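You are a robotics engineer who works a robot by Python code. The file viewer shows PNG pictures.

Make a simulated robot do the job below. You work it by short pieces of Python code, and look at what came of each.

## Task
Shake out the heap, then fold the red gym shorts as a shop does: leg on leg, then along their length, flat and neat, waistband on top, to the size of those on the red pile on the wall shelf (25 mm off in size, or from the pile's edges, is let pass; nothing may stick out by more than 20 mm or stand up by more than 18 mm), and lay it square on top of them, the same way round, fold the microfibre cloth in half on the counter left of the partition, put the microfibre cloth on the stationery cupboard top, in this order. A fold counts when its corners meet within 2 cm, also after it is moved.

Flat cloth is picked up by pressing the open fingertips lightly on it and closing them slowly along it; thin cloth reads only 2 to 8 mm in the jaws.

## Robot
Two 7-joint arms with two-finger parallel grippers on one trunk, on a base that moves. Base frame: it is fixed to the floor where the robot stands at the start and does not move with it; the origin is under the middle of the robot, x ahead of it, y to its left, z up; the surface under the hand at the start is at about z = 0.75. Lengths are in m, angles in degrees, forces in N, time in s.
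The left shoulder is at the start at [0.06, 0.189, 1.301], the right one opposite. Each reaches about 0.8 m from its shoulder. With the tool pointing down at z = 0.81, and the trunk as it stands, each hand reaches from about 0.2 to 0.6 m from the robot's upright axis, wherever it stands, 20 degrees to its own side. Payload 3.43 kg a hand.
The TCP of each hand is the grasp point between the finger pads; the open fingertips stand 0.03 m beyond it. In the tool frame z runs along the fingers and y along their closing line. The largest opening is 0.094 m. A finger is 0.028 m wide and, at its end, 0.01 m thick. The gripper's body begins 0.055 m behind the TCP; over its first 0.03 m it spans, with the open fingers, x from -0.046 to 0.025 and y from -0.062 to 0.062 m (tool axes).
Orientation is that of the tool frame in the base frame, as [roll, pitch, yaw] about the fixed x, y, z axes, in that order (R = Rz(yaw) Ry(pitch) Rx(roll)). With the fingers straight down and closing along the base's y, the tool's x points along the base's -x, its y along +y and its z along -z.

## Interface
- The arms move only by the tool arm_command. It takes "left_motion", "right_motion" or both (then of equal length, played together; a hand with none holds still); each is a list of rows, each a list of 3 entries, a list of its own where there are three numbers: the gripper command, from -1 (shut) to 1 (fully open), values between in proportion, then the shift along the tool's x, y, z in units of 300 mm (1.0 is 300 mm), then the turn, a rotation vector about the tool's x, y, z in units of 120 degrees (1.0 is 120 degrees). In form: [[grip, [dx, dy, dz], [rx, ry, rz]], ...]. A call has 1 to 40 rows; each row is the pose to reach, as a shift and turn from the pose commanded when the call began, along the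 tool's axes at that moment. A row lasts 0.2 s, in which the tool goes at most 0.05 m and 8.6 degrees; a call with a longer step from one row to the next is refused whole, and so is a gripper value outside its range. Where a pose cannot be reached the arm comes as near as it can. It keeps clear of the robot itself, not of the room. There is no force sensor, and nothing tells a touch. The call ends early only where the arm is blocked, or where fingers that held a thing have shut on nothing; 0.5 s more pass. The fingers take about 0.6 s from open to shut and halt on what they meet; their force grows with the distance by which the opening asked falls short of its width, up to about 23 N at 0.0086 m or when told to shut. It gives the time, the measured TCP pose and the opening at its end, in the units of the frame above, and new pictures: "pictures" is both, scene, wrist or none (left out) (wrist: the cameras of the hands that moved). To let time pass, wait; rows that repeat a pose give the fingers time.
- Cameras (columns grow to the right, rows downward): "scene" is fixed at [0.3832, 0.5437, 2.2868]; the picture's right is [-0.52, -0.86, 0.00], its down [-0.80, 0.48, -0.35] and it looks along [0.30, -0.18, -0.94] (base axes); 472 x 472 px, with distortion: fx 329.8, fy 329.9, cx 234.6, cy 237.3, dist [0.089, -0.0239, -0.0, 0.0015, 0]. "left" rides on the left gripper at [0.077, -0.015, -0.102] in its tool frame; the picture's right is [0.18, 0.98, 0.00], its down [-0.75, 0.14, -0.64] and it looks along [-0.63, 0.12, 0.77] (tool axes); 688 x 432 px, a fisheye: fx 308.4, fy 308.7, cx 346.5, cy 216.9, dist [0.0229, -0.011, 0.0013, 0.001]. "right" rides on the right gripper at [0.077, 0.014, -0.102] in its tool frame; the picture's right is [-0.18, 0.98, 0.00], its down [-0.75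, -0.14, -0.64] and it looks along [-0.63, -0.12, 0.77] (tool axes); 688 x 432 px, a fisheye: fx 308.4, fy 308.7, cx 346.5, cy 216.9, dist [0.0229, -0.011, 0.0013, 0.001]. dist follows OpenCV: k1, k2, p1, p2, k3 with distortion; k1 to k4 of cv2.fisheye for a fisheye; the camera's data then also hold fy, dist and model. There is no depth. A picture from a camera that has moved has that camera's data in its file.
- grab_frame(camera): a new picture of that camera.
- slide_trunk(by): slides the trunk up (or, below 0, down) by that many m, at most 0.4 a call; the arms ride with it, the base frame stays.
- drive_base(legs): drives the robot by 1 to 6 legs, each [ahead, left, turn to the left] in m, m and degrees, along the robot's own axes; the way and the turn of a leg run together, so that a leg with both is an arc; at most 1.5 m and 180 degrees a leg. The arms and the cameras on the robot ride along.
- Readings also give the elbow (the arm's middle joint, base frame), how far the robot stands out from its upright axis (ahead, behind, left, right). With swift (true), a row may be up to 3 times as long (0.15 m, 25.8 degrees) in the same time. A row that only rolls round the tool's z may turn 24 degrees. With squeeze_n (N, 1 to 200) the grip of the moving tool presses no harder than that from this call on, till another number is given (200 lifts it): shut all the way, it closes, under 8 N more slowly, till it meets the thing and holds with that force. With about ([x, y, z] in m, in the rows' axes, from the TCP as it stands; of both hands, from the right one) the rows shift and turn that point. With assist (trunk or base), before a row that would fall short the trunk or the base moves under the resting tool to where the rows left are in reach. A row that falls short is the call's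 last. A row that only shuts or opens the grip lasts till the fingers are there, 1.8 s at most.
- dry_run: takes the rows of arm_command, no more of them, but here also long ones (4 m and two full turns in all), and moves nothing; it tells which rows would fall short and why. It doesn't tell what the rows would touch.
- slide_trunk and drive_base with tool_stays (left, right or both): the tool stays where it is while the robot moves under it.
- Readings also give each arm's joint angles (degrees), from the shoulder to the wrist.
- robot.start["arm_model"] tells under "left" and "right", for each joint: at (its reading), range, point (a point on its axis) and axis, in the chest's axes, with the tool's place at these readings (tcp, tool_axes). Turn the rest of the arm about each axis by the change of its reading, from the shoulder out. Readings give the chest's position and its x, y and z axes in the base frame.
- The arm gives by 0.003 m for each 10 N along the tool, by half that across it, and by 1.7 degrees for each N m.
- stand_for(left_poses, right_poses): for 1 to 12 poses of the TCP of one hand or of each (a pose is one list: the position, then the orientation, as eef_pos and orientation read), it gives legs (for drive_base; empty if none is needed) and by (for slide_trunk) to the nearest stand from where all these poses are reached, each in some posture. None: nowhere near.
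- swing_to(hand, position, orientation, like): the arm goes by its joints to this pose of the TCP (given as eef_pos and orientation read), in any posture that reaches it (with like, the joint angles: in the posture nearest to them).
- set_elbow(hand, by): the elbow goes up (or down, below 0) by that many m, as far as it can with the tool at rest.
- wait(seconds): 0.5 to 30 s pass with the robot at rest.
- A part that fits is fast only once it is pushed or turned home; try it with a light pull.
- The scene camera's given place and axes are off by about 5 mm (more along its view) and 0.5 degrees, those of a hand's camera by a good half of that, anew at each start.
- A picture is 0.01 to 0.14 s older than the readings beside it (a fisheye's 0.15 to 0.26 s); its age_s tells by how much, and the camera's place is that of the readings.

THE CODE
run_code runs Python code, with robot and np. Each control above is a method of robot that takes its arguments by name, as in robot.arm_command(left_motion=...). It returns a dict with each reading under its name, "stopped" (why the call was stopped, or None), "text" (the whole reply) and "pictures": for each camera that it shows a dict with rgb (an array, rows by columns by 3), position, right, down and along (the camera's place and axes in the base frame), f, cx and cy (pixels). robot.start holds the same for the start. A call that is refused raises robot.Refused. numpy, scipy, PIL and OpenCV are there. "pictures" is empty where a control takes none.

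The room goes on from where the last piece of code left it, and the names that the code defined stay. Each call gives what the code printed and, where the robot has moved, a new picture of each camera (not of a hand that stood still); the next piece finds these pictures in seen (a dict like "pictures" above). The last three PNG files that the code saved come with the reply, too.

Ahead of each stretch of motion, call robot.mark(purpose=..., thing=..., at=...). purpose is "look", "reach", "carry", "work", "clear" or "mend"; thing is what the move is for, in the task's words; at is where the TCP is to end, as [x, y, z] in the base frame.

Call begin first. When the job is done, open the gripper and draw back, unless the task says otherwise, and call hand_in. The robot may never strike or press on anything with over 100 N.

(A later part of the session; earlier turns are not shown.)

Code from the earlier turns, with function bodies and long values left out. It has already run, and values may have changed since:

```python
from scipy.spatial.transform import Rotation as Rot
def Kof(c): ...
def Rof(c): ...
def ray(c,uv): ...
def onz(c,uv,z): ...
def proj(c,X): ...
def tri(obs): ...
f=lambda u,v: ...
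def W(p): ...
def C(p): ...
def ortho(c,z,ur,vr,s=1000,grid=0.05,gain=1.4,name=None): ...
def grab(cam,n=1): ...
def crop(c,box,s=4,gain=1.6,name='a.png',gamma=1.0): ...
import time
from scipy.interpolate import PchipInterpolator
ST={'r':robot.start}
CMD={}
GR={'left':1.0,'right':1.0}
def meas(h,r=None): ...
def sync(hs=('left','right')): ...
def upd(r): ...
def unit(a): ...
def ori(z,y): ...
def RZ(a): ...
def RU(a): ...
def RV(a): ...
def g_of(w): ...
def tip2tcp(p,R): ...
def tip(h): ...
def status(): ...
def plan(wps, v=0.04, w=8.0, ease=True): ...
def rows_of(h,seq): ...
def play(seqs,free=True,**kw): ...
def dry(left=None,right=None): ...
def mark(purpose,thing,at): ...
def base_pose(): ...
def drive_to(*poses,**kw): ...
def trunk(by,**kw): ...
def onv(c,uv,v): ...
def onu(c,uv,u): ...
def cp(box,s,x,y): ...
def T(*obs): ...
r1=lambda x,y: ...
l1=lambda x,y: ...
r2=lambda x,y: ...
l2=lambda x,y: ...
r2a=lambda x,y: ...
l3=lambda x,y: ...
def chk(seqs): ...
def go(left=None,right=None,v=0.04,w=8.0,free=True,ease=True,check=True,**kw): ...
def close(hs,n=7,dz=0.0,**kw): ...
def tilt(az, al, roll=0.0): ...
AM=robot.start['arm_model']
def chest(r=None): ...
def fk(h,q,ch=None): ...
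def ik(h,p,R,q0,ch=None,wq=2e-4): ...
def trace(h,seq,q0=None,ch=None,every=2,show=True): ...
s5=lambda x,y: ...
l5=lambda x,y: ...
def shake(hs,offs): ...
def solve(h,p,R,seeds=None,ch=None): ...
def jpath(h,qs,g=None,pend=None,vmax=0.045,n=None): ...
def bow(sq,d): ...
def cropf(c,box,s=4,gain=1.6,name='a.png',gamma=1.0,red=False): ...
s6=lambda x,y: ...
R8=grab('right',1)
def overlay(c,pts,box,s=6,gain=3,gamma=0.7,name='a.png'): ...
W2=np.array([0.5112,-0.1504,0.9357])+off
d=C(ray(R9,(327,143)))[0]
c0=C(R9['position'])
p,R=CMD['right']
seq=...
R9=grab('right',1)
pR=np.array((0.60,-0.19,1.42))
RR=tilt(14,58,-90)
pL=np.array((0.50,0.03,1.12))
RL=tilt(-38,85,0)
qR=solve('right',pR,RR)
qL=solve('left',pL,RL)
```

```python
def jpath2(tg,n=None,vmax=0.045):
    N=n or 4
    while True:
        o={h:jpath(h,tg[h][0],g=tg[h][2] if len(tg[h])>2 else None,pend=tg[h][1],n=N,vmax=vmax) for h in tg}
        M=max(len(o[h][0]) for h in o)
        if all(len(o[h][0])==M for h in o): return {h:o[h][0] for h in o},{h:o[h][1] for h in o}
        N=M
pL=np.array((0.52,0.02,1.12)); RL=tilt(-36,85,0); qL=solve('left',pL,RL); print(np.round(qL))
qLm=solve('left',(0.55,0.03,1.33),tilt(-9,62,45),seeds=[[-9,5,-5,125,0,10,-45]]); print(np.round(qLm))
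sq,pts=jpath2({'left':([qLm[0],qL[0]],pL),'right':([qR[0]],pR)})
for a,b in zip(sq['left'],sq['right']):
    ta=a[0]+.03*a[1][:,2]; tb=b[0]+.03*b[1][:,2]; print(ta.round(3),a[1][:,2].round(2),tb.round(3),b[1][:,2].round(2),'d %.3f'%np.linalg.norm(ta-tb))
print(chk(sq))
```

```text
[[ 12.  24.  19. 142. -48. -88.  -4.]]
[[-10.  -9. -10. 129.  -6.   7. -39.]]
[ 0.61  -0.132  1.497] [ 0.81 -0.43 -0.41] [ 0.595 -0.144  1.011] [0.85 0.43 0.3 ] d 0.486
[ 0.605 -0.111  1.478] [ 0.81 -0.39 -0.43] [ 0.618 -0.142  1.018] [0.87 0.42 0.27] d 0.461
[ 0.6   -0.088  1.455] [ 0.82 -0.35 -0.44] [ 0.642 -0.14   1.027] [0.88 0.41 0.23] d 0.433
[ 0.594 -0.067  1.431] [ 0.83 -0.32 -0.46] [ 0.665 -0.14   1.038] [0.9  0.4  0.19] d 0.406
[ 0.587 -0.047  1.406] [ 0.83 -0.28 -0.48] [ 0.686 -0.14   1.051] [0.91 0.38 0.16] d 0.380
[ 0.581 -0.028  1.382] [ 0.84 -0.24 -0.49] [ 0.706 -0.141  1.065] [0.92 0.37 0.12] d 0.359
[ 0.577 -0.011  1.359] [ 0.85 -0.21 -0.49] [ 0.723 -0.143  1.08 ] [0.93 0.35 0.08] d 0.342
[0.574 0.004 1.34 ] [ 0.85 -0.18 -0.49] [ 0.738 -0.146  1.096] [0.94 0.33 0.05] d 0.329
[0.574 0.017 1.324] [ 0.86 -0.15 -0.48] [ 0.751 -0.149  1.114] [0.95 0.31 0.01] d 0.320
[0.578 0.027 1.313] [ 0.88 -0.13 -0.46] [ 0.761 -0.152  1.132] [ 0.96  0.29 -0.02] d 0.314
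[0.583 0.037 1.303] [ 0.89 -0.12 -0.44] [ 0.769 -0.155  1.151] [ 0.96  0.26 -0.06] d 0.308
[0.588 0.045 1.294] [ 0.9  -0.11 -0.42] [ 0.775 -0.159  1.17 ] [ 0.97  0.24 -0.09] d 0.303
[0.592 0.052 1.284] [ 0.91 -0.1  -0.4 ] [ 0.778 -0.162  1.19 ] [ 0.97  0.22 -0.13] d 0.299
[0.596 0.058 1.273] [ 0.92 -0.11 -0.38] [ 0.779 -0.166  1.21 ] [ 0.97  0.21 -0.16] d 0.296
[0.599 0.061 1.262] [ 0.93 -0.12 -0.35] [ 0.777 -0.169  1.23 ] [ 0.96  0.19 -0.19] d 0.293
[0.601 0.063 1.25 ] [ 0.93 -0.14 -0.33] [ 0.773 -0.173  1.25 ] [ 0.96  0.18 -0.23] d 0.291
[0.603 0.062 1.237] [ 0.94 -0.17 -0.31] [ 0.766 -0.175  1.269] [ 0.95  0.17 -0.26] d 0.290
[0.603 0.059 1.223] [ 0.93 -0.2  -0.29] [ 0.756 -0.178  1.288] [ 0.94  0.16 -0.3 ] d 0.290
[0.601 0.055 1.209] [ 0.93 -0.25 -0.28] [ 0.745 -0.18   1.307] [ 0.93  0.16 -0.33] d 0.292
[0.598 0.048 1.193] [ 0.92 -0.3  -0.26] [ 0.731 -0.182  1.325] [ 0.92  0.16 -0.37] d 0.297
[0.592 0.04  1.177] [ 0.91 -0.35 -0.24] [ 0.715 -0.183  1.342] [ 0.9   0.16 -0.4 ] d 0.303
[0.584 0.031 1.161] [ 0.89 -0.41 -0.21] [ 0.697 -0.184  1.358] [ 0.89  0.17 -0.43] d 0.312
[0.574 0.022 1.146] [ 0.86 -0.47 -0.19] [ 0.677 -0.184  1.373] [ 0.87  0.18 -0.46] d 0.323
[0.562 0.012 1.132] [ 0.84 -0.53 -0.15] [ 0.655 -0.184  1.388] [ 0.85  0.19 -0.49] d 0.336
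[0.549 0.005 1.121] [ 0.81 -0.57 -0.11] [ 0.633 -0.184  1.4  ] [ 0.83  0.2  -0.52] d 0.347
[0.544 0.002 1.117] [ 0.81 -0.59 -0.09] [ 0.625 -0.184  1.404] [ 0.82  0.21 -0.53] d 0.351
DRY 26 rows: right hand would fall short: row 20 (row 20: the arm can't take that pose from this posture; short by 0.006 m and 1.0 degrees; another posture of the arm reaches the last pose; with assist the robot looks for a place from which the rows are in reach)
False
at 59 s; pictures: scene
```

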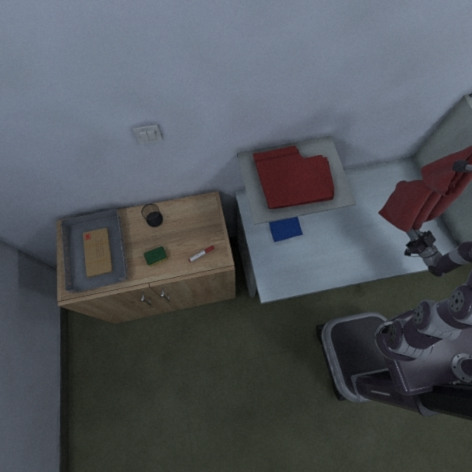

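```python
def shoulder(h,ch=None):
    cp_,cR=ch or chest(); return cp_+cR@np.array(AM[h]['point'][1])
def azto(h,p):
    d=np.array(p)-shoulder(h); return np.degrees(np.arctan2(d[1],d[0]))
def unt(R):
    z=R[:,2]; az=np.degrees(np.arctan2(z[1],z[0])); al=np.degrees(np.arccos(-z[2])); M=tilt(az,al,0).T@R
    return az,al,np.degrees(np.arctan2(M[1,0],M[0,0]))
def rplan(wps,T=None,vmax=0.047,n=6):
    # wps {hand:[(tcp,daz,tilt,roll,grip)]}; daz is the fingers' azimuth off the arm's plane; the first entry is the present pose
    N=n
    while True:
        s=np.arange(N+1)/N; a=min(.3,1.5/N); vv=1/(1-a)
        s=np.where(s<a,vv*s*s/(2*a),np.where(s>1-a,1-vv*(1-s)**2/(2*a),vv*(s-a/2)))
        out={};ok=True
        for h,K in wps.items():
            A=np.array([np.r_[k[0],k[1:]] for k in K],float); TT=np.linspace(0,1,len(K)) if T is None else np.array(T)/T[-1]
            X=PchipInterpolator(TT,A)(s); Rr=Rot.from_matrix([CMD[h][1]]+[tilt(azto(h,x[:3])+x[3],x[4],x[5]) for x in X[1:]])
            if np.linalg.norm(np.diff(X[:,:3],axis=0),axis=1).max()>vmax or np.degrees((Rr[:-1].inv()*Rr[1:]).magnitude()).max()>8.4: ok=False
            out[h]=[(X[i,:3],Rr[i].as_matrix(),X[i,6]) for i in range(1,N+1)]
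        if ok: return out
        N+=1
        assert N<150
def now(h):
    p,R=CMD[h]; az,al,ro=unt(R); return (p,az-azto(h,p),al,ro,GR[h])
print(now('left'),now('right'))
sq=rplan({'left':[now('left'),((0.56,-0.02,1.36),0,66,60,-1),((0.53,0.04,1.20),0,74,25,-1),((0.52,0.02,1.12),-25,85,0,-1)],
          'right':[now('right'),((0.59,-0.18,1.10),0,92,-30,-1),((0.60,-0.19,1.28),0,72,-62,-1),((0.60,-0.19,1.42),0,58,-90,-1)]})
print([round(np.linalg.norm(a[0]+.03*a[1][:,2]-b[0]-.03*b[1][:,2]),2) for a,b in zip(sq['left'],sq['right'])])
_=trace('left',sq['left'],every=2);_=trace('right',sq['right'],every=2)
print(chk(sq))
```

```text
(array([ 0.5871, -0.1263,  1.5153]), np.float64(-1.9776980655543284), np.float64(66.3), np.float64(90.0), -1.0) (array([ 0.5603, -0.1581,  0.9998]), np.float64(9.96613135015301), np.float64(108.09860239220207), np.float64(0.22878835941285067), -1.0)
[np.float64(0.48), np.float64(0.45), np.float64(0.41), np.float64(0.37), np.float64(0.33), np.float64(0.3), np.float64(0.26), np.float64(0.23), np.float64(0.22), np.float64(0.22), np.float64(0.23), np.float64(0.25), np.float64(0.27), np.float64(0.29), np.float64(0.31), np.float64(0.33), np.float64(0.35), np.float64(0.35)]
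0 [-25.  13. -23.  85.   4.  38. -93.] err 0.000 0.0 elb [0.19 0.08 1.49] wr [ 0.42 -0.03  1.59]
2 [-22.   4. -20. 104.   3.  26. -81.] err 0.000 0.0 elb [0.15 0.1  1.49] wr [ 0.4  -0.    1.54]
4 [-18.  -2. -17. 119.   1.  14. -68.] err 0.000 0.0 elb [0.13 0.1  1.49] wr [0.39 0.02 1.48]
6 [-15.  -6. -13. 131.  -1.   1. -55.] err 0.000 0.0 elb [0.12 0.1  1.49] wr [0.37 0.04 1.42]
8 [-11.  -7.  -7. 143.   0. -18. -42.] err 0.000 0.0 elb [0.13 0.1  1.49] wr [0.36 0.06 1.35]
10 [ -9. -10.  11. 145.   0. -39. -29.] err 0.000 0.0 elb [0.16 0.09 1.48] wr [0.34 0.07 1.28]
12 [ -7.  -6.  22. 145.  -4. -58. -17.] err 0.000 0.0 elb [0.21 0.09 1.47] wr [0.33 0.08 1.23]
14 [  2.   2.  30. 142. -23. -75.  -7.] err 0.000 0.0 elb [0.27 0.1  1.45] wr [0.33 0.1  1.18]
16 [ 12.  11.  34. 135. -45. -84.  -1.] err 0.000 0.0 elb [0.32 0.13 1.41] wr [0.35 0.14 1.14]
17 [ 13.  13.  34. 133. -49. -85.  -0.] err 0.000 0.0 elb [0.32 0.13 1.41] wr [0.36 0.14 1.14]
0 [  -9.   29.   84.   68.  -17. -109.   -2.] err 0.000 0.0 elb [ 0.36 -0.25  1.21] wr [ 0.39 -0.24  0.94]
2 [ -11.   18.   83.   78.   -8. -101.  -12.] err 0.000 0.0 elb [ 0.35 -0.24  1.26] wr [ 0.39 -0.23  0.99]
4 [-13.   5.  77.  91.  -1. -89. -23.] err 0.000 0.0 elb [ 0.32 -0.24  1.31] wr [ 0.39 -0.23  1.05]
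6 [-13.  -7.  69. 102.  -0. -73. -34.] err 0.000 0.0 elb [ 0.29 -0.25  1.37] wr [ 0.39 -0.23  1.12]
8 [-12. -16.  54. 111.  -0. -50. -46.] err 0.000 0.0 elb [ 0.23 -0.26  1.43] wr [ 0.4  -0.23  1.22]
10 [-12. -16.  33. 115.  -0. -26. -58.] err 0.000 0.0 elb [ 0.19 -0.27  1.47] wr [ 0.41 -0.23  1.31]
12 [-11. -16.  22. 109.  -1.  -4. -68.] err 0.000 0.0 elb [ 0.16 -0.28  1.48] wr [ 0.41 -0.23  1.39]
14 [-11. -13.  15. 100.   0.  15. -79.] err 0.000 0.0 elb [ 0.15 -0.28  1.48] wr [ 0.42 -0.23  1.46]
16 [-11.  -9.   9.  90.   0.  31. -89.] err 0.000 0.0 elb [ 0.16 -0.28  1.49] wr [ 0.43 -0.23  1.52]
17 [-11.  -8.   8.  88.   0.  34. -90.] err 0.000 0.0 elb [ 0.17 -0.28  1.49] wr [ 0.43 -0.22  1.53]
DRY 18 rows: right hand would fall short: row 14, 15, 16, 17 (row 14: the arm can't take that pose from this posture; short by 0.009 m and 2.0 degrees; another posture of the arm reaches the last pose; with assist the robot looks for a place from which the rows are in reach)
False
at 59 s; pictures: scene
```

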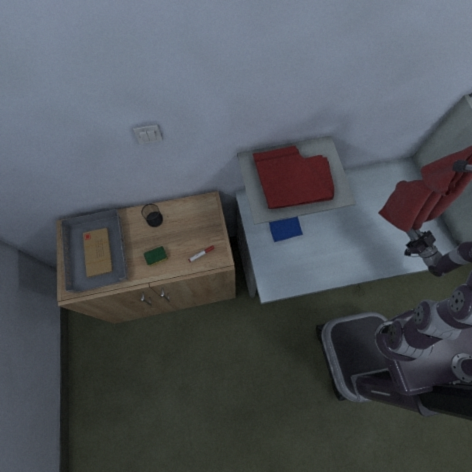

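```python
def short(seqs):
    N=len(list(seqs.values())[0]); idx=np.unique(np.round(np.linspace(0,N-1,min(N,40))).astype(int))
    r=robot.dry_run(**{h+'_motion':rows_of(h,[seqs[h][i] for i in idx]) for h in seqs})
    return [r[k][:150] for k in r if 'fall short' in k]
LW=[now('left'),((0.56,-0.02,1.36),0,66,60,-1),((0.53,0.04,1.20),0,74,25,-1),((0.52,0.02,1.12),-25,85,0,-1)]
for dz in (-6,-3,-1,1,3,6):
    sq=rplan({'left':LW,'right':[now('right'),((0.59,-0.18,1.10),dz,92,-30,-1),((0.60,-0.19,1.28),dz,72,-62,-1),((0.60,-0.19,1.42),0,58,-90,-1)]})
    print(dz,short(sq))
for al in (80,90,100):
    sq=rplan({'left':LW,'right':[now('right'),((0.59,-0.18,1.10),0,100,-30,-1),((0.60,-0.19,1.28),0,(al+100)/2,-62,-1),((0.60,-0.19,1.41),0,al,-90,-1)]})
    print('tilt',al,short(sq))
```

```text
-6 ['row 15, 16, 17, 18, 19 (row 15: joint 7 at its end (1 is at the shoulder); short by 0.009 m and 2.0 degrees; another posture of the arm reaches the la']
-3 ['row 14, 15, 16, 17, 18 (row 14: joint 7 at its end (1 is at the shoulder); short by 0.006 m and 1.0 degrees; another posture of the arm reaches the la']
-1 ["row 14, 15, 16, 17, 18 (row 14: the arm can't take that pose from this posture; short by 0.014 m and 3.0 degrees; another posture of the arm reaches t"]
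1 []
3 ["row 14, 15, 16, 17, 18 (row 14: the arm can't take that pose from this posture; short by 0.014 m and 3.0 degrees; another posture of the arm reaches t"]
6 ['row 16, 17, 18 (row 16: joint 5 at its end (1 is at the shoulder); short by 0.017 m and 4.0 degrees; another posture of the arm reaches the last pose;']
tilt 80 []
tilt 90 []
tilt 100 []
at 59 s; pictures: scene
```

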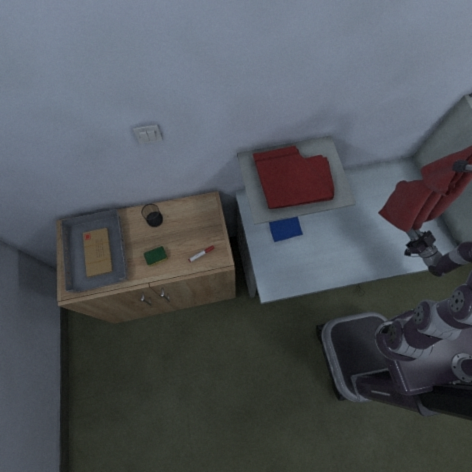

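```python
sq=rplan({'left':LW,'right':[now('right'),((0.59,-0.18,1.10),1,92,-30,-1),((0.60,-0.19,1.28),1,72,-62,-1),((0.60,-0.19,1.42),0,58,-90,-1)]})
assert not short(sq)
mark('carry','red gym shorts',(0.60,-0.19,1.42))
r=play(sq); status(); print([ (k,r[k]) for k in r if 'reach' in k])
```

```text
t 63.4 stopped None base [ 0.0886 -0.0951] 0.1 chest z 1.1714
  left tcp [0.5178 0.0203 1.1209] tip [0.5418 0.0025 1.1183] z [ 0.8  -0.59 -0.09] y [ 0.6  0.8 -0. ] w 0.003 err [0. 0. 0.] 
      q [13.0, 6.7, 42.0, 128.8, -49.9, -83.5, 2.0] elb [0.308 0.131 1.408]
  right tcp [ 0.5989 -0.1879  1.4199] tip [ 0.6238 -0.1829  1.404 ] z [ 0.83  0.17 -0.53] y [-0.52 -0.1  -0.85] w 0.008 err [0. 0. 0.] 
      q [-12.3, 2.8, -13.8, 100.6, -1.6, 32.4, -88.1] elb [ 0.163 -0.28   1.493]
[]
at 64 s; pictures: scene, right, left
```

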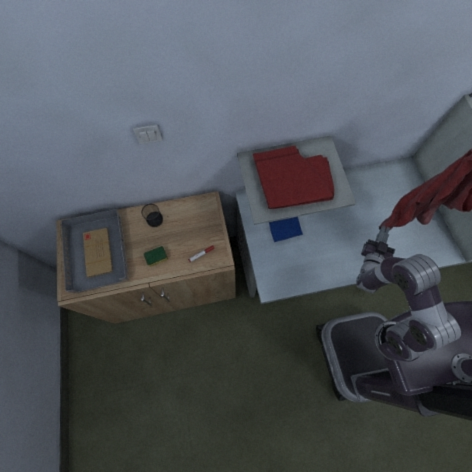

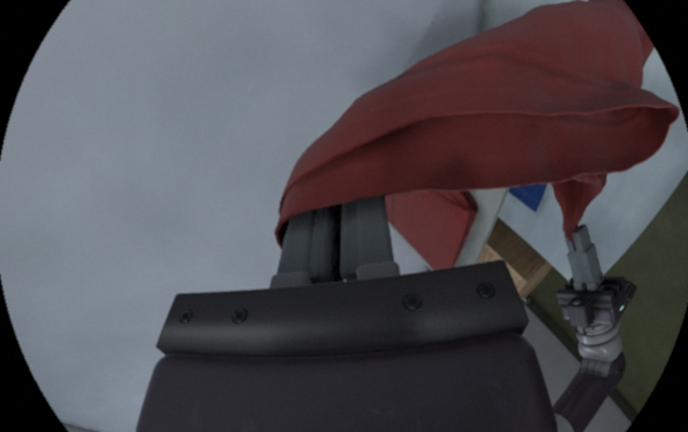

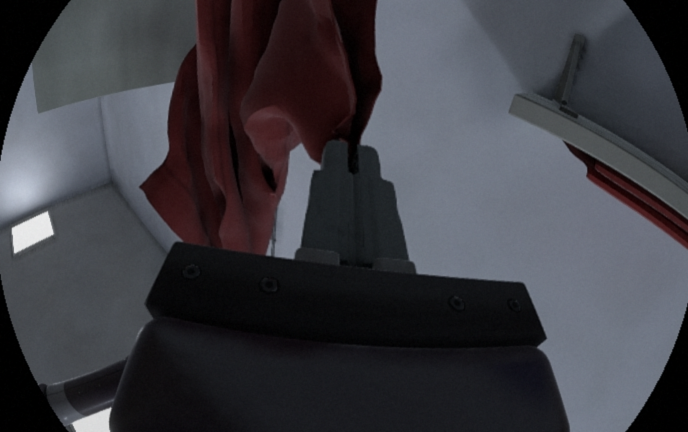

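```python
mark('clear','red gym shorts',CMD['left'][0])
p,R=CMD['left']
r=play({'left':[(p,R,g_of(0.04)),(p,R,g_of(0.075))]}); status()
```

```text
t 66.2 stopped None base [ 0.0886 -0.0951] 0.1 chest z 1.1714
  left tcp [0.5186 0.0191 1.121 ] tip [0.5426 0.0013 1.1183] z [ 0.8  -0.59 -0.09] y [ 0.6  0.8 -0. ] w 0.0749 err [0. 0. 0.] 
      q [12.7, 6.7, 41.8, 128.9, -49.7, -83.1, 2.2] elb [0.307 0.131 1.409]
  right tcp [ 0.5989 -0.1877  1.4195] tip [ 0.6239 -0.1828  1.4036] z [ 0.83  0.17 -0.53] y [-0.52 -0.1  -0.85] w 0.008 err [ 0.0001  0.0001 -0.0004] 
      q [-12.3, 2.8, -13.8, 100.6, -1.7, 32.3, -88.0] elb [ 0.163 -0.28   1.493]
at 67 s; pictures: scene, left
```

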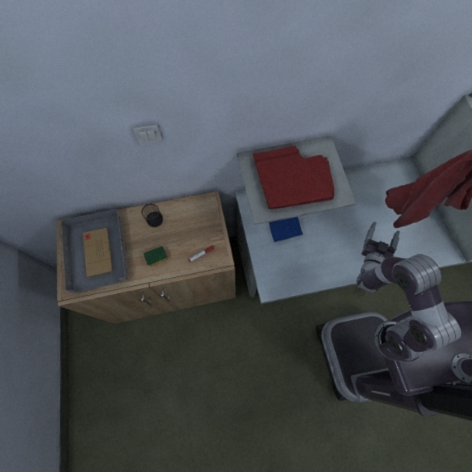

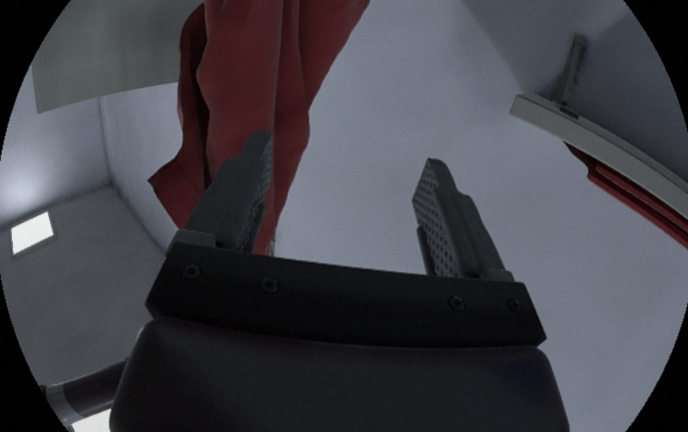

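```python
time.sleep(2)
S10=grab('scene',1); L10=grab('left',1); R10=grab('right',1)
cropf(S10,(350,130,472,280),7,2.2,'a.png'); cropf(L10,(100,0,460,270),4,2.6,'b.png',0.8); cropf(R10,(260,0,688,280),3,2.2,'c.png',0.8)
```

```text
at 71 s; pictures: a.png, b.png, c.png
```

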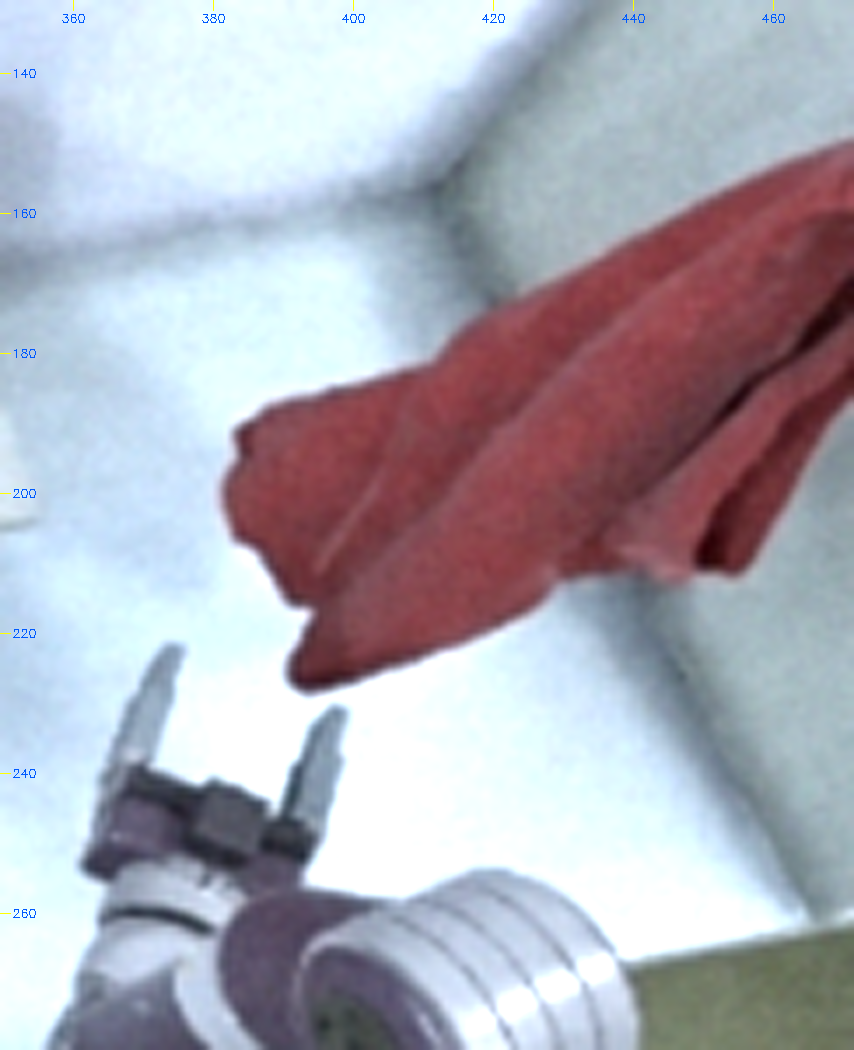

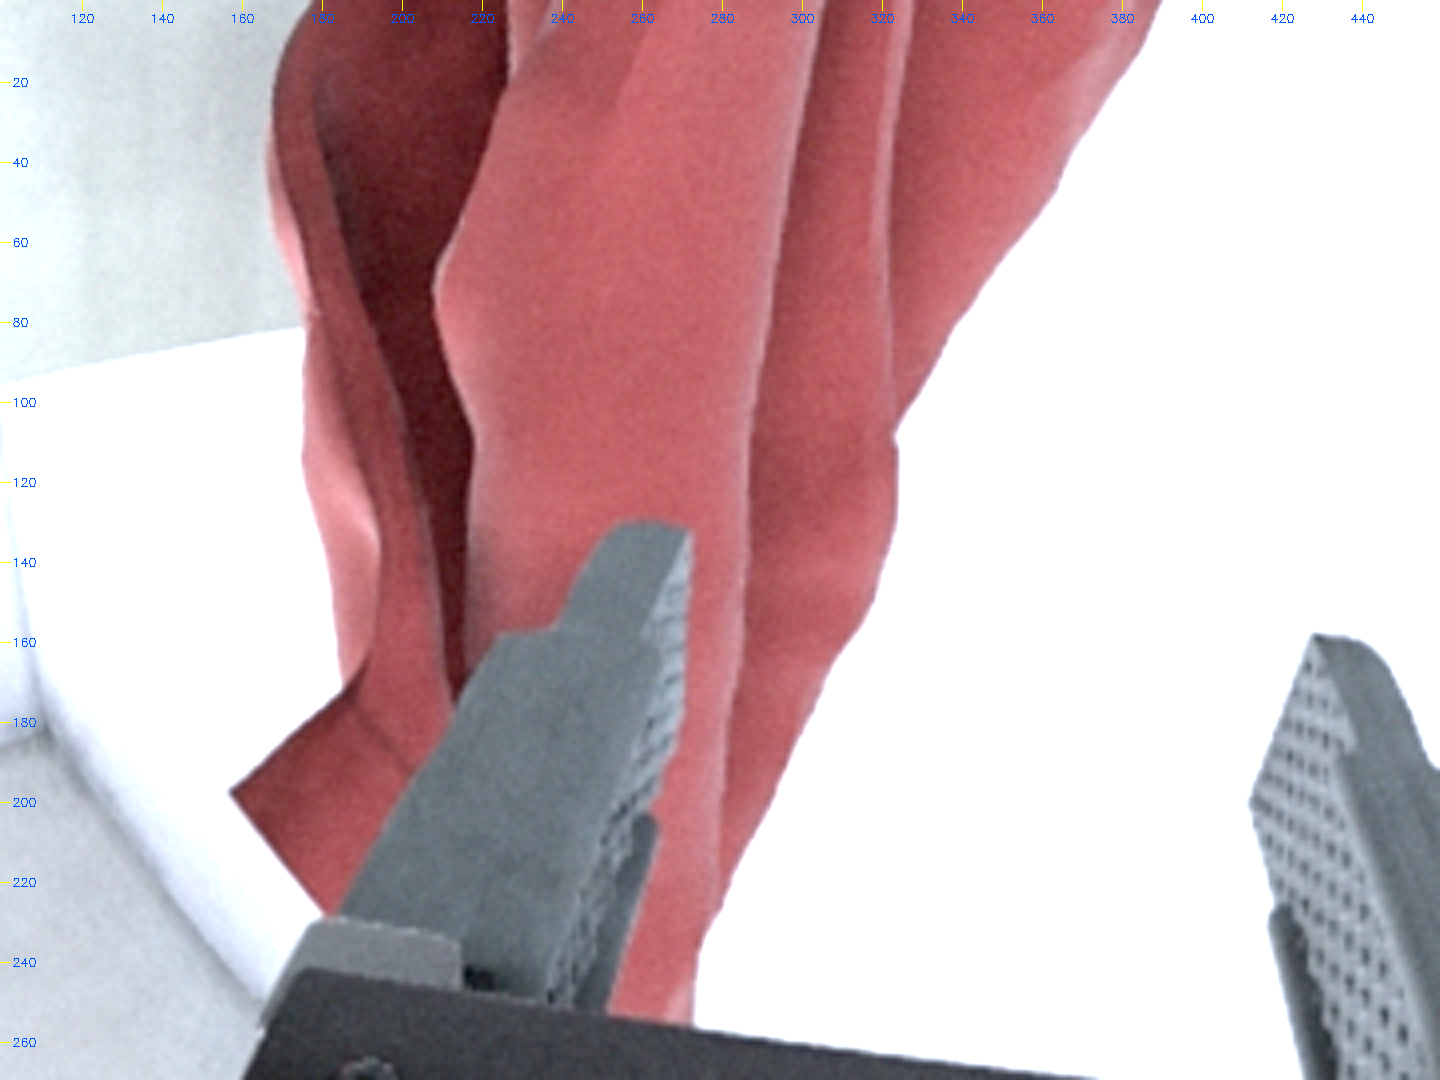

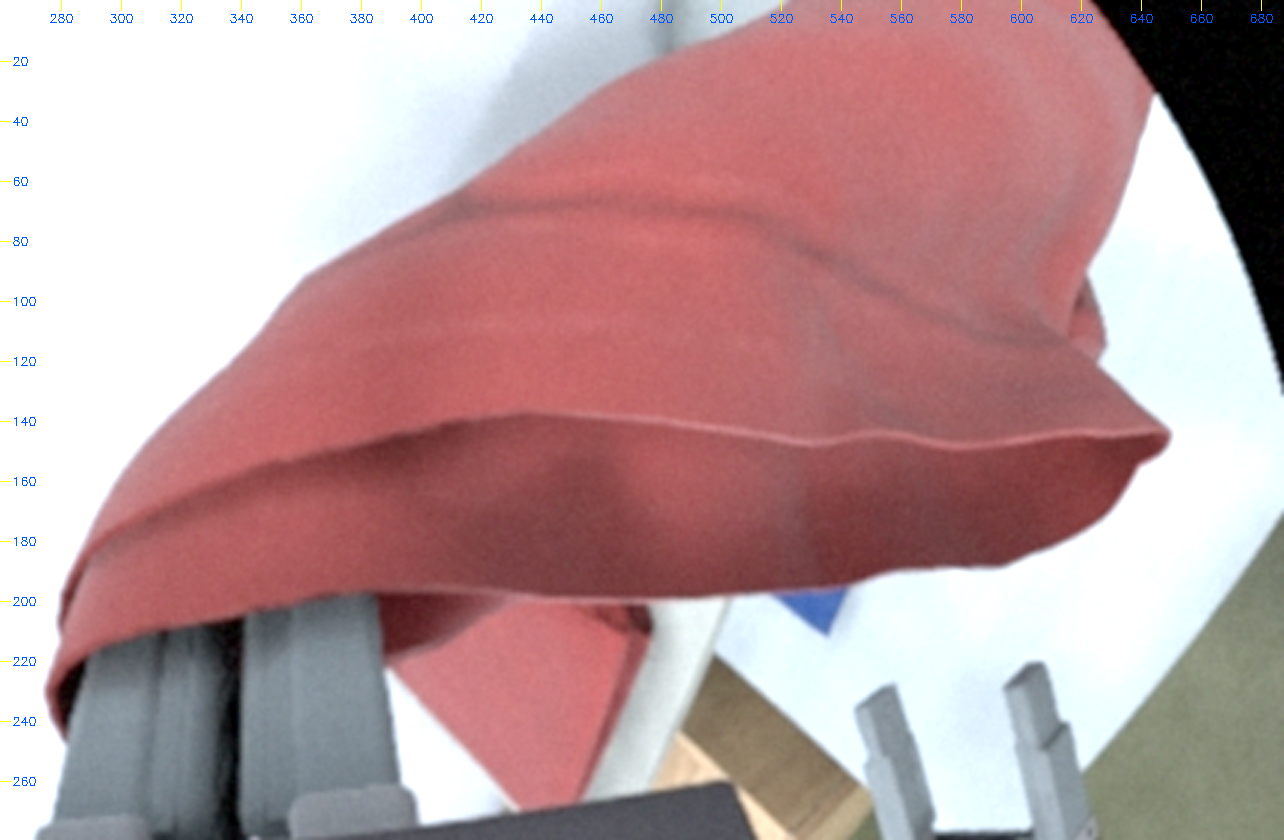

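```python
print('W1',T((L10,(157,197)),(R10,(650,145)),(S10,(455,211))))
print('low',T((S10,(392,227)),(S10,(392,227.01))) if 0 else '')
cp0,cR0=chest()
for h in ('left','right'):
    q=np.array(ST['r'][h+'_joint angles'],float)
    for dz in (0.06,0.12,0.18,0.235):
        q,ep,er=ik(h,*CMD[h],q,ch=(cp0+[0,0,dz],cR0)); print(h,dz,q.round(),round(ep,4))
    if h=='right':
        for al,p in [(30,(0.57,-0.19,1.44)),(22,(0.55,-0.19,1.44)),(15,(0.53,-0.19,1.43))]:
            q,ep,er=ik(h,np.array(p),tilt(13,al,-90),q,ch=(cp0+[0,0,0.235],cR0)); print(al,q.round(),round(ep,4),round(er,1))
```

```text
W1 (array([ 0.5175, -0.1956,  1.2258]), [0.0018, 0.0019, 0.002])
low 
left 0.06 [ 12.  18.  49. 120. -49. -90.  -5.] 0.0
left 0.12 [ 12.  30.  54. 110. -49. -94. -11.] 0.0
left 0.18 [ 12.  43.  56.  99. -49. -97. -14.] 0.0
left 0.235 [ 12.  56.  55.  88. -49. -98. -15.] 0.0
right 0.06 [-12.   1.  -9. 111.  -2.  20. -88.] 0.0
right 0.12 [-12.   0.  -5. 119.  -5.   7. -85.] 0.0
right 0.18 [-12.   3.  -0. 126.   6.  -6. -95.] 0.0
right 0.235 [-12.   7.   5. 129.   2. -18. -91.] 0.0
30 [-12.   9.  -4. 114.   1.  31. -92.] 0.0 0.0
22 [-13.  10.  -5. 112.   0.  42. -90.] 0.0 0.0
15 [-14.  11.  -5. 111.  -0.  49. -89.] 0.0 0.0
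at 71 s; pictures: none, as the robot has not moved
```

```python
mark('mend','red gym shorts',(0.54,-0.19,1.43))
r=go(right=[((0.575,-0.19,1.43),tilt(13,44,-90),None)],v=0.03)
r=trunk(0.235,tool_stays='both'); status(); assert not r['stopped']
r=go(right=[((0.54,-0.19,1.43),tilt(13,14,-90),None)],v=0.03,w=7)
status()
```

```text
t 77.5 stopped None base [ 0.0886 -0.0951] 0.1 chest z 1.4046
  left tcp [0.5185 0.0187 1.1201] tip [0.5425 0.0008 1.1174] z [ 0.8  -0.6  -0.09] y [ 0.6  0.8 -0. ] w 0.0749 err [0. 0. 0.] 
      q [12.5, 54.9, 56.6, 88.1, -49.6, -97.7, -14.7] elb [0.41  0.152 1.406]
  right tcp [ 0.5765 -0.1903  1.4295] tip [ 0.5973 -0.1855  1.4084] z [ 0.69  0.16 -0.7 ] y [-0.68 -0.16 -0.71] w 0.008 err [0. 0. 0.] 
      q [-11.9, 4.5, -1.2, 126.2, 6.5, 5.1, -97.3] elb [ 0.206 -0.271  1.72 ]
t 79.8 stopped None base [ 0.0886 -0.0951] 0.1 chest z 1.4045
  left tcp [0.5185 0.0187 1.1203] tip [0.5425 0.0008 1.1176] z [ 0.8  -0.6  -0.09] y [ 0.6  0.8 -0. ] w 0.0749 err [0.     0.     0.0002] 
      q [12.6, 54.8, 56.6, 88.3, -49.6, -97.7, -14.8] elb [0.409 0.154 1.406]
  right tcp [ 0.5397 -0.1901  1.4306] tip [ 0.5469 -0.1886  1.4015] z [ 0.24  0.05 -0.97] y [-0.94 -0.22 -0.24] w 0.008 err [0. 0. 0.] 
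      q [-13.5, 13.0, -7.1, 109.2, -0.4, 50.6, -89.3] elb [ 0.236 -0.262  1.714]
at 80 s; pictures: scene, right
```

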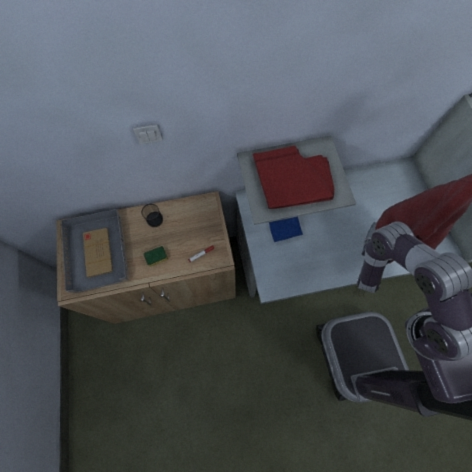

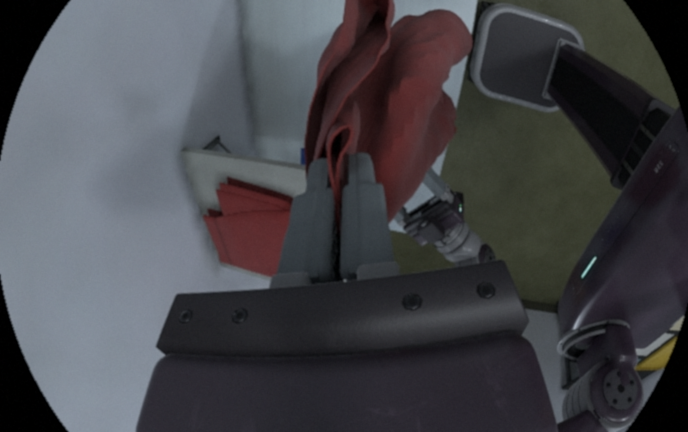

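```python
time.sleep(2.3)
S11=grab('scene',1); L11=grab('left',1); R11=grab('right',1)
cropf(S11,(350,130,472,280),7,2.2,'a.png'); cropf(L11,(0,0,460,300),3,2.6,'b.png',0.8); cropf(R11,(220,0,520,280),4,2.2,'c.png',0.8)
```

```text
at 84 s; pictures: a.png, b.png, c.png
```

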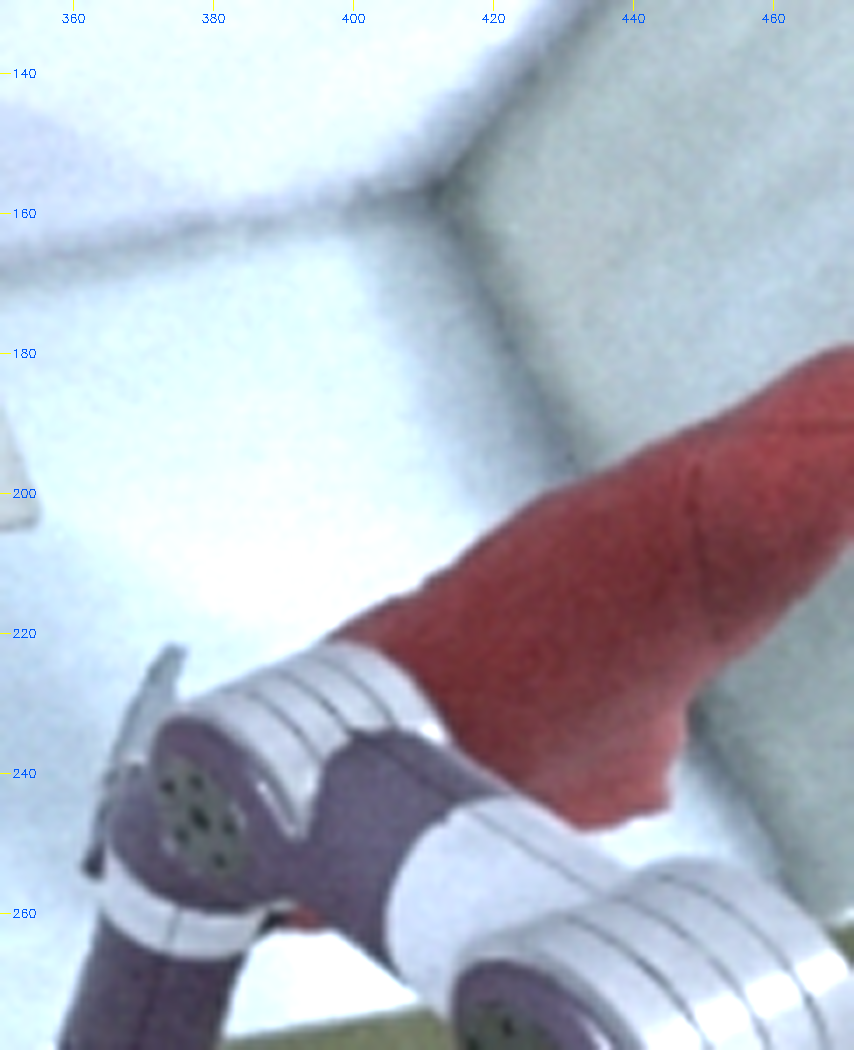

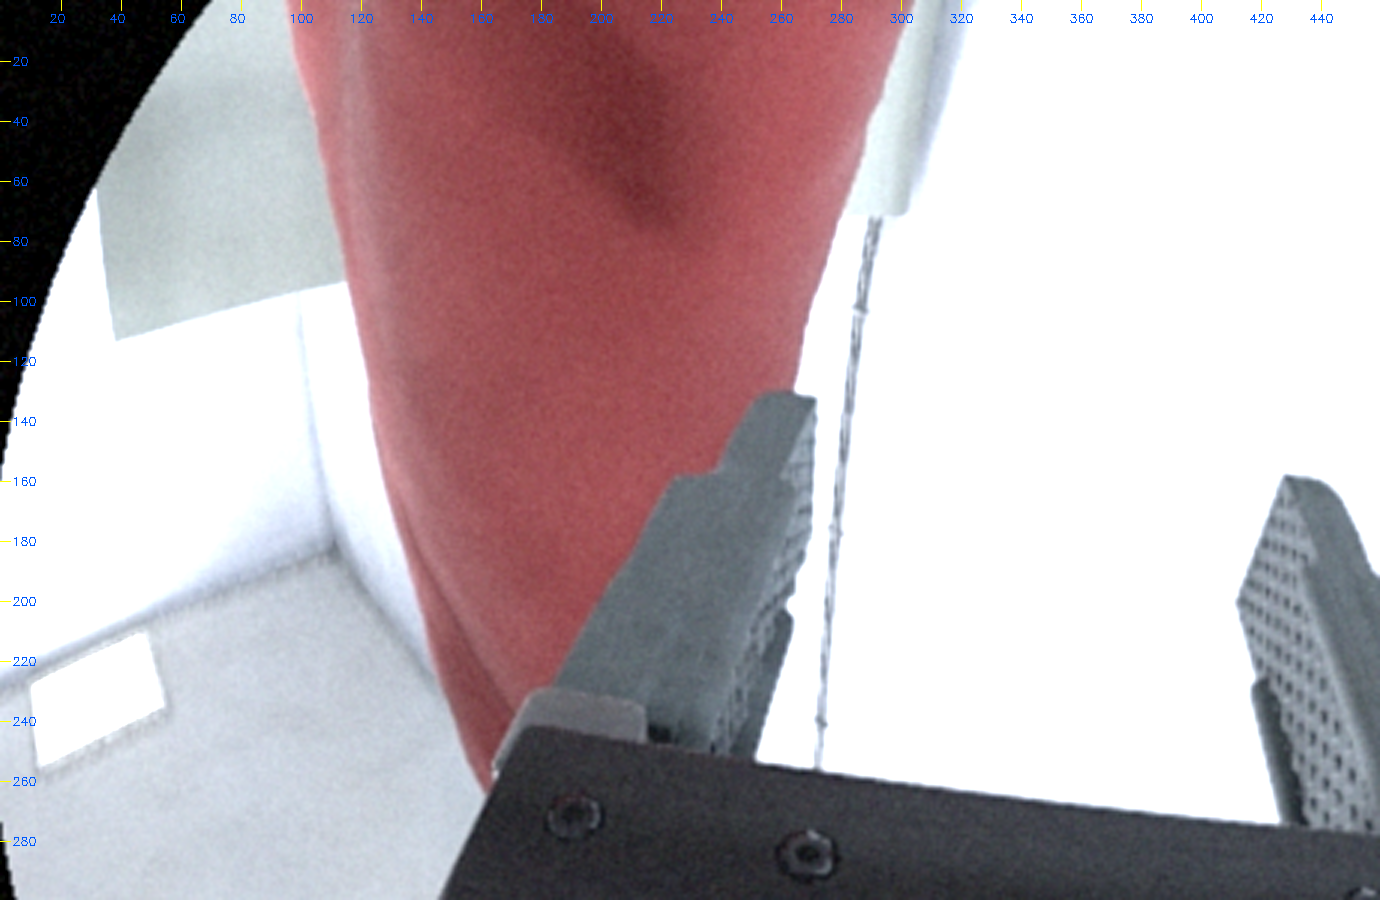

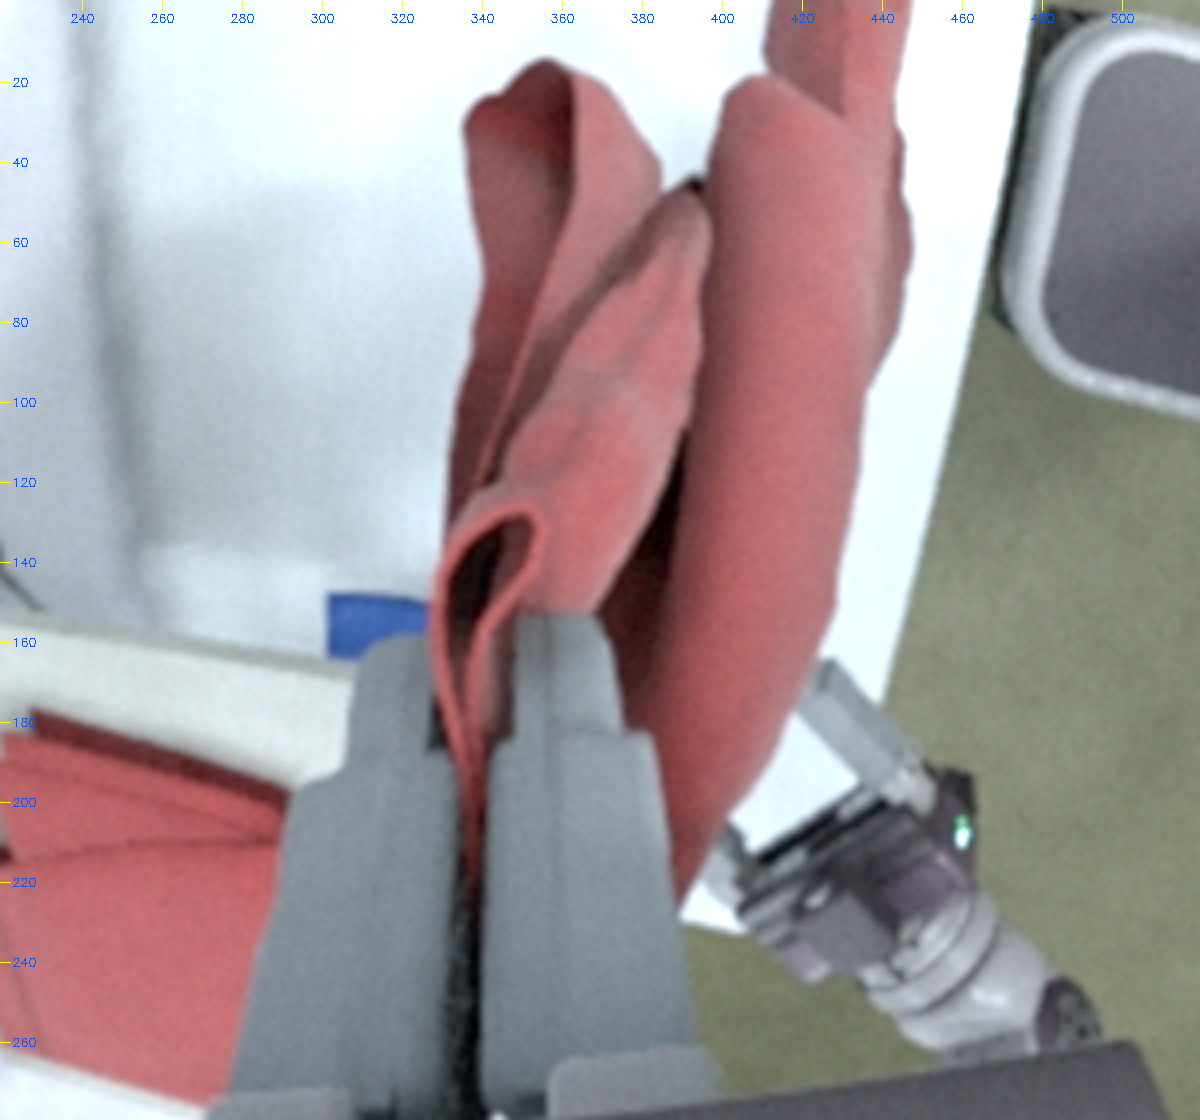

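```python
status()
for dz in (0,1,-1):
    sq=rplan({'right':[now('right'),((0.55,-0.18,1.45),dz,20,-158,-1),((0.60,-0.17,1.56),dz,66,-163,-1)]},T=[0,1.3,2.3])
    bad=short(sq); print(dz,len(sq['right']),bad)
    if not bad: break
_=trace('right',sq['right'],every=3)
```

```text
t 79.8 stopped None base [ 0.0886 -0.0951] 0.1 chest z 1.4045
  left tcp [0.5185 0.0187 1.1203] tip [0.5425 0.0008 1.1176] z [ 0.8  -0.6  -0.09] y [ 0.6  0.8 -0. ] w 0.0749 err [0.     0.     0.0002] 
      q [12.6, 54.8, 56.6, 88.3, -49.6, -97.7, -14.8] elb [0.409 0.154 1.406]
  right tcp [ 0.5397 -0.1901  1.4306] tip [ 0.5469 -0.1886  1.4015] z [ 0.24  0.05 -0.97] y [-0.94 -0.22 -0.24] w 0.008 err [0. 0. 0.] 
      q [-13.5, 13.0, -7.1, 109.2, -0.4, 50.6, -89.3] elb [ 0.236 -0.262  1.714]
0 23 []
0 [-13.  13.  -7. 109.  -0.  51. -93.] err 0.000 0.0 elb [ 0.24 -0.26  1.71] wr [ 0.49 -0.2   1.63]
3 [ -14.   13.   -7.  109.   -0.   50. -116.] err 0.000 0.0 elb [ 0.24 -0.26  1.71] wr [ 0.49 -0.2   1.63]
6 [ -14.   13.   -7.  109.   -0.   50. -136.] err 0.000 0.0 elb [ 0.24 -0.26  1.71] wr [ 0.49 -0.2   1.63]
9 [ -14.   12.   -8.  109.    0.   49. -151.] err 0.000 0.0 elb [ 0.23 -0.26  1.72] wr [ 0.49 -0.2   1.64]
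12 [ -14.   12.   -8.  109.    0.   47. -158.] err 0.000 0.0 elb [ 0.23 -0.26  1.72] wr [ 0.48 -0.2   1.64]
15 [ -14.    8.   -8.  111.    0.   40. -161.] err 0.000 0.0 elb [ 0.21 -0.27  1.72] wr [ 0.47 -0.2   1.65]
18 [ -14.    3.   -8.  116.    0.   24. -162.] err 0.000 0.0 elb [ 0.18 -0.27  1.72] wr [ 0.44 -0.21  1.66]
21 [ -14.   -0.   -6.  121.    1.    2. -164.] err 0.000 0.0 elb [ 0.17 -0.28  1.73] wr [ 0.42 -0.21  1.65]
22 [ -14.   -1.   -6.  122.   -1.   -1. -162.] err 0.000 0.0 elb [ 0.17 -0.28  1.73] wr [ 0.42 -0.21  1.64]
at 88 s; pictures: scene
```

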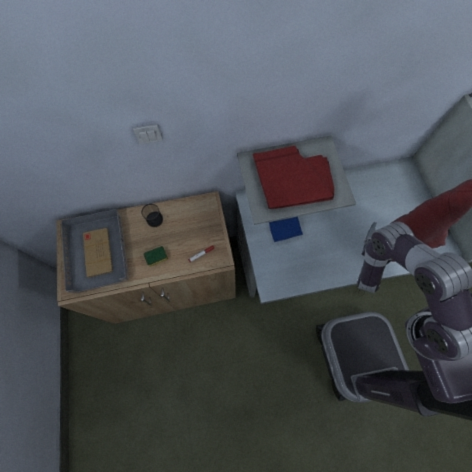

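```python
sq=rplan({'right':[now('right'),((0.55,-0.18,1.45),0,20,-156,-1),((0.62,-0.17,1.57),0,58,-160,-1)]},T=[0,1.3,2.3])
assert not short(sq)
mark('carry','red gym shorts',(0.62,-0.17,1.57))
r=play(sq); status()
```

```text
t 93.3 stopped None base [ 0.0886 -0.0951] 0.1 chest z 1.4045
  left tcp [0.5186 0.0187 1.1204] tip [0.5426 0.0009 1.1177] z [ 0.8  -0.59 -0.09] y [ 0.6  0.8 -0. ] w 0.0749 err [0.0001 0.     0.0003] 
      q [12.5, 54.8, 56.6, 88.3, -49.6, -97.7, -14.7] elb [0.41  0.152 1.406]
  right tcp [ 0.6211 -0.1706  1.57  ] tip [ 0.6457 -0.1646  1.554 ] z [ 0.82  0.2  -0.53] y [ 0.04 -0.96 -0.29] w 0.008 err [0. 0. 0.] 
      q [-13.3, 4.0, -6.9, 109.3, 0.9, 15.8, -160.9] elb [ 0.188 -0.274  1.724]
at 94 s; pictures: scene, right
```

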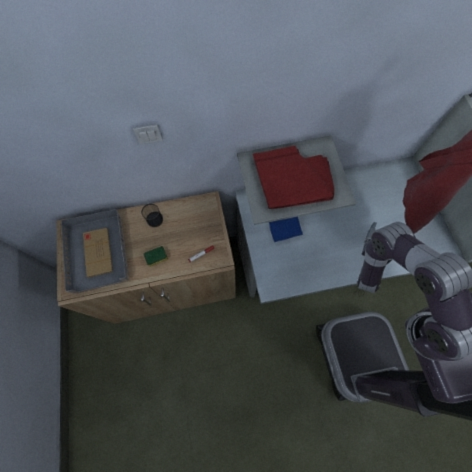

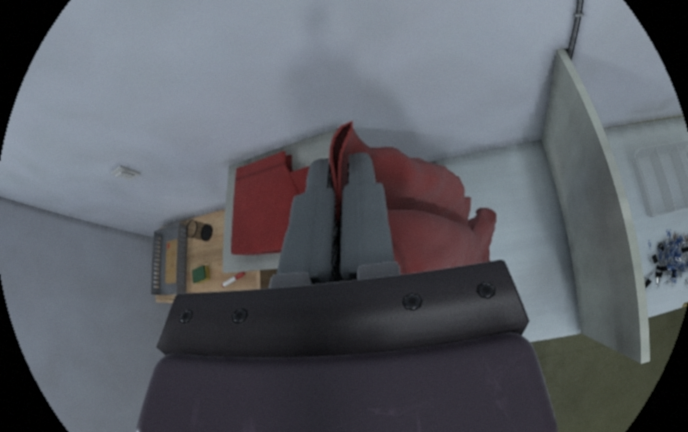

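```python
time.sleep(2.3)
S12=grab('scene',1); L12=grab('left',1); R12=grab('right',1)
cropf(S12,(350,130,472,280),7,2.2,'a.png'); cropf(L12,(0,0,460,300),3,2.6,'b.png',0.8); cropf(R12,(120,0,600,300),3,2.2,'c.png',0.8)
```

```text
at 97 s; pictures: a.png, b.png, c.png
```

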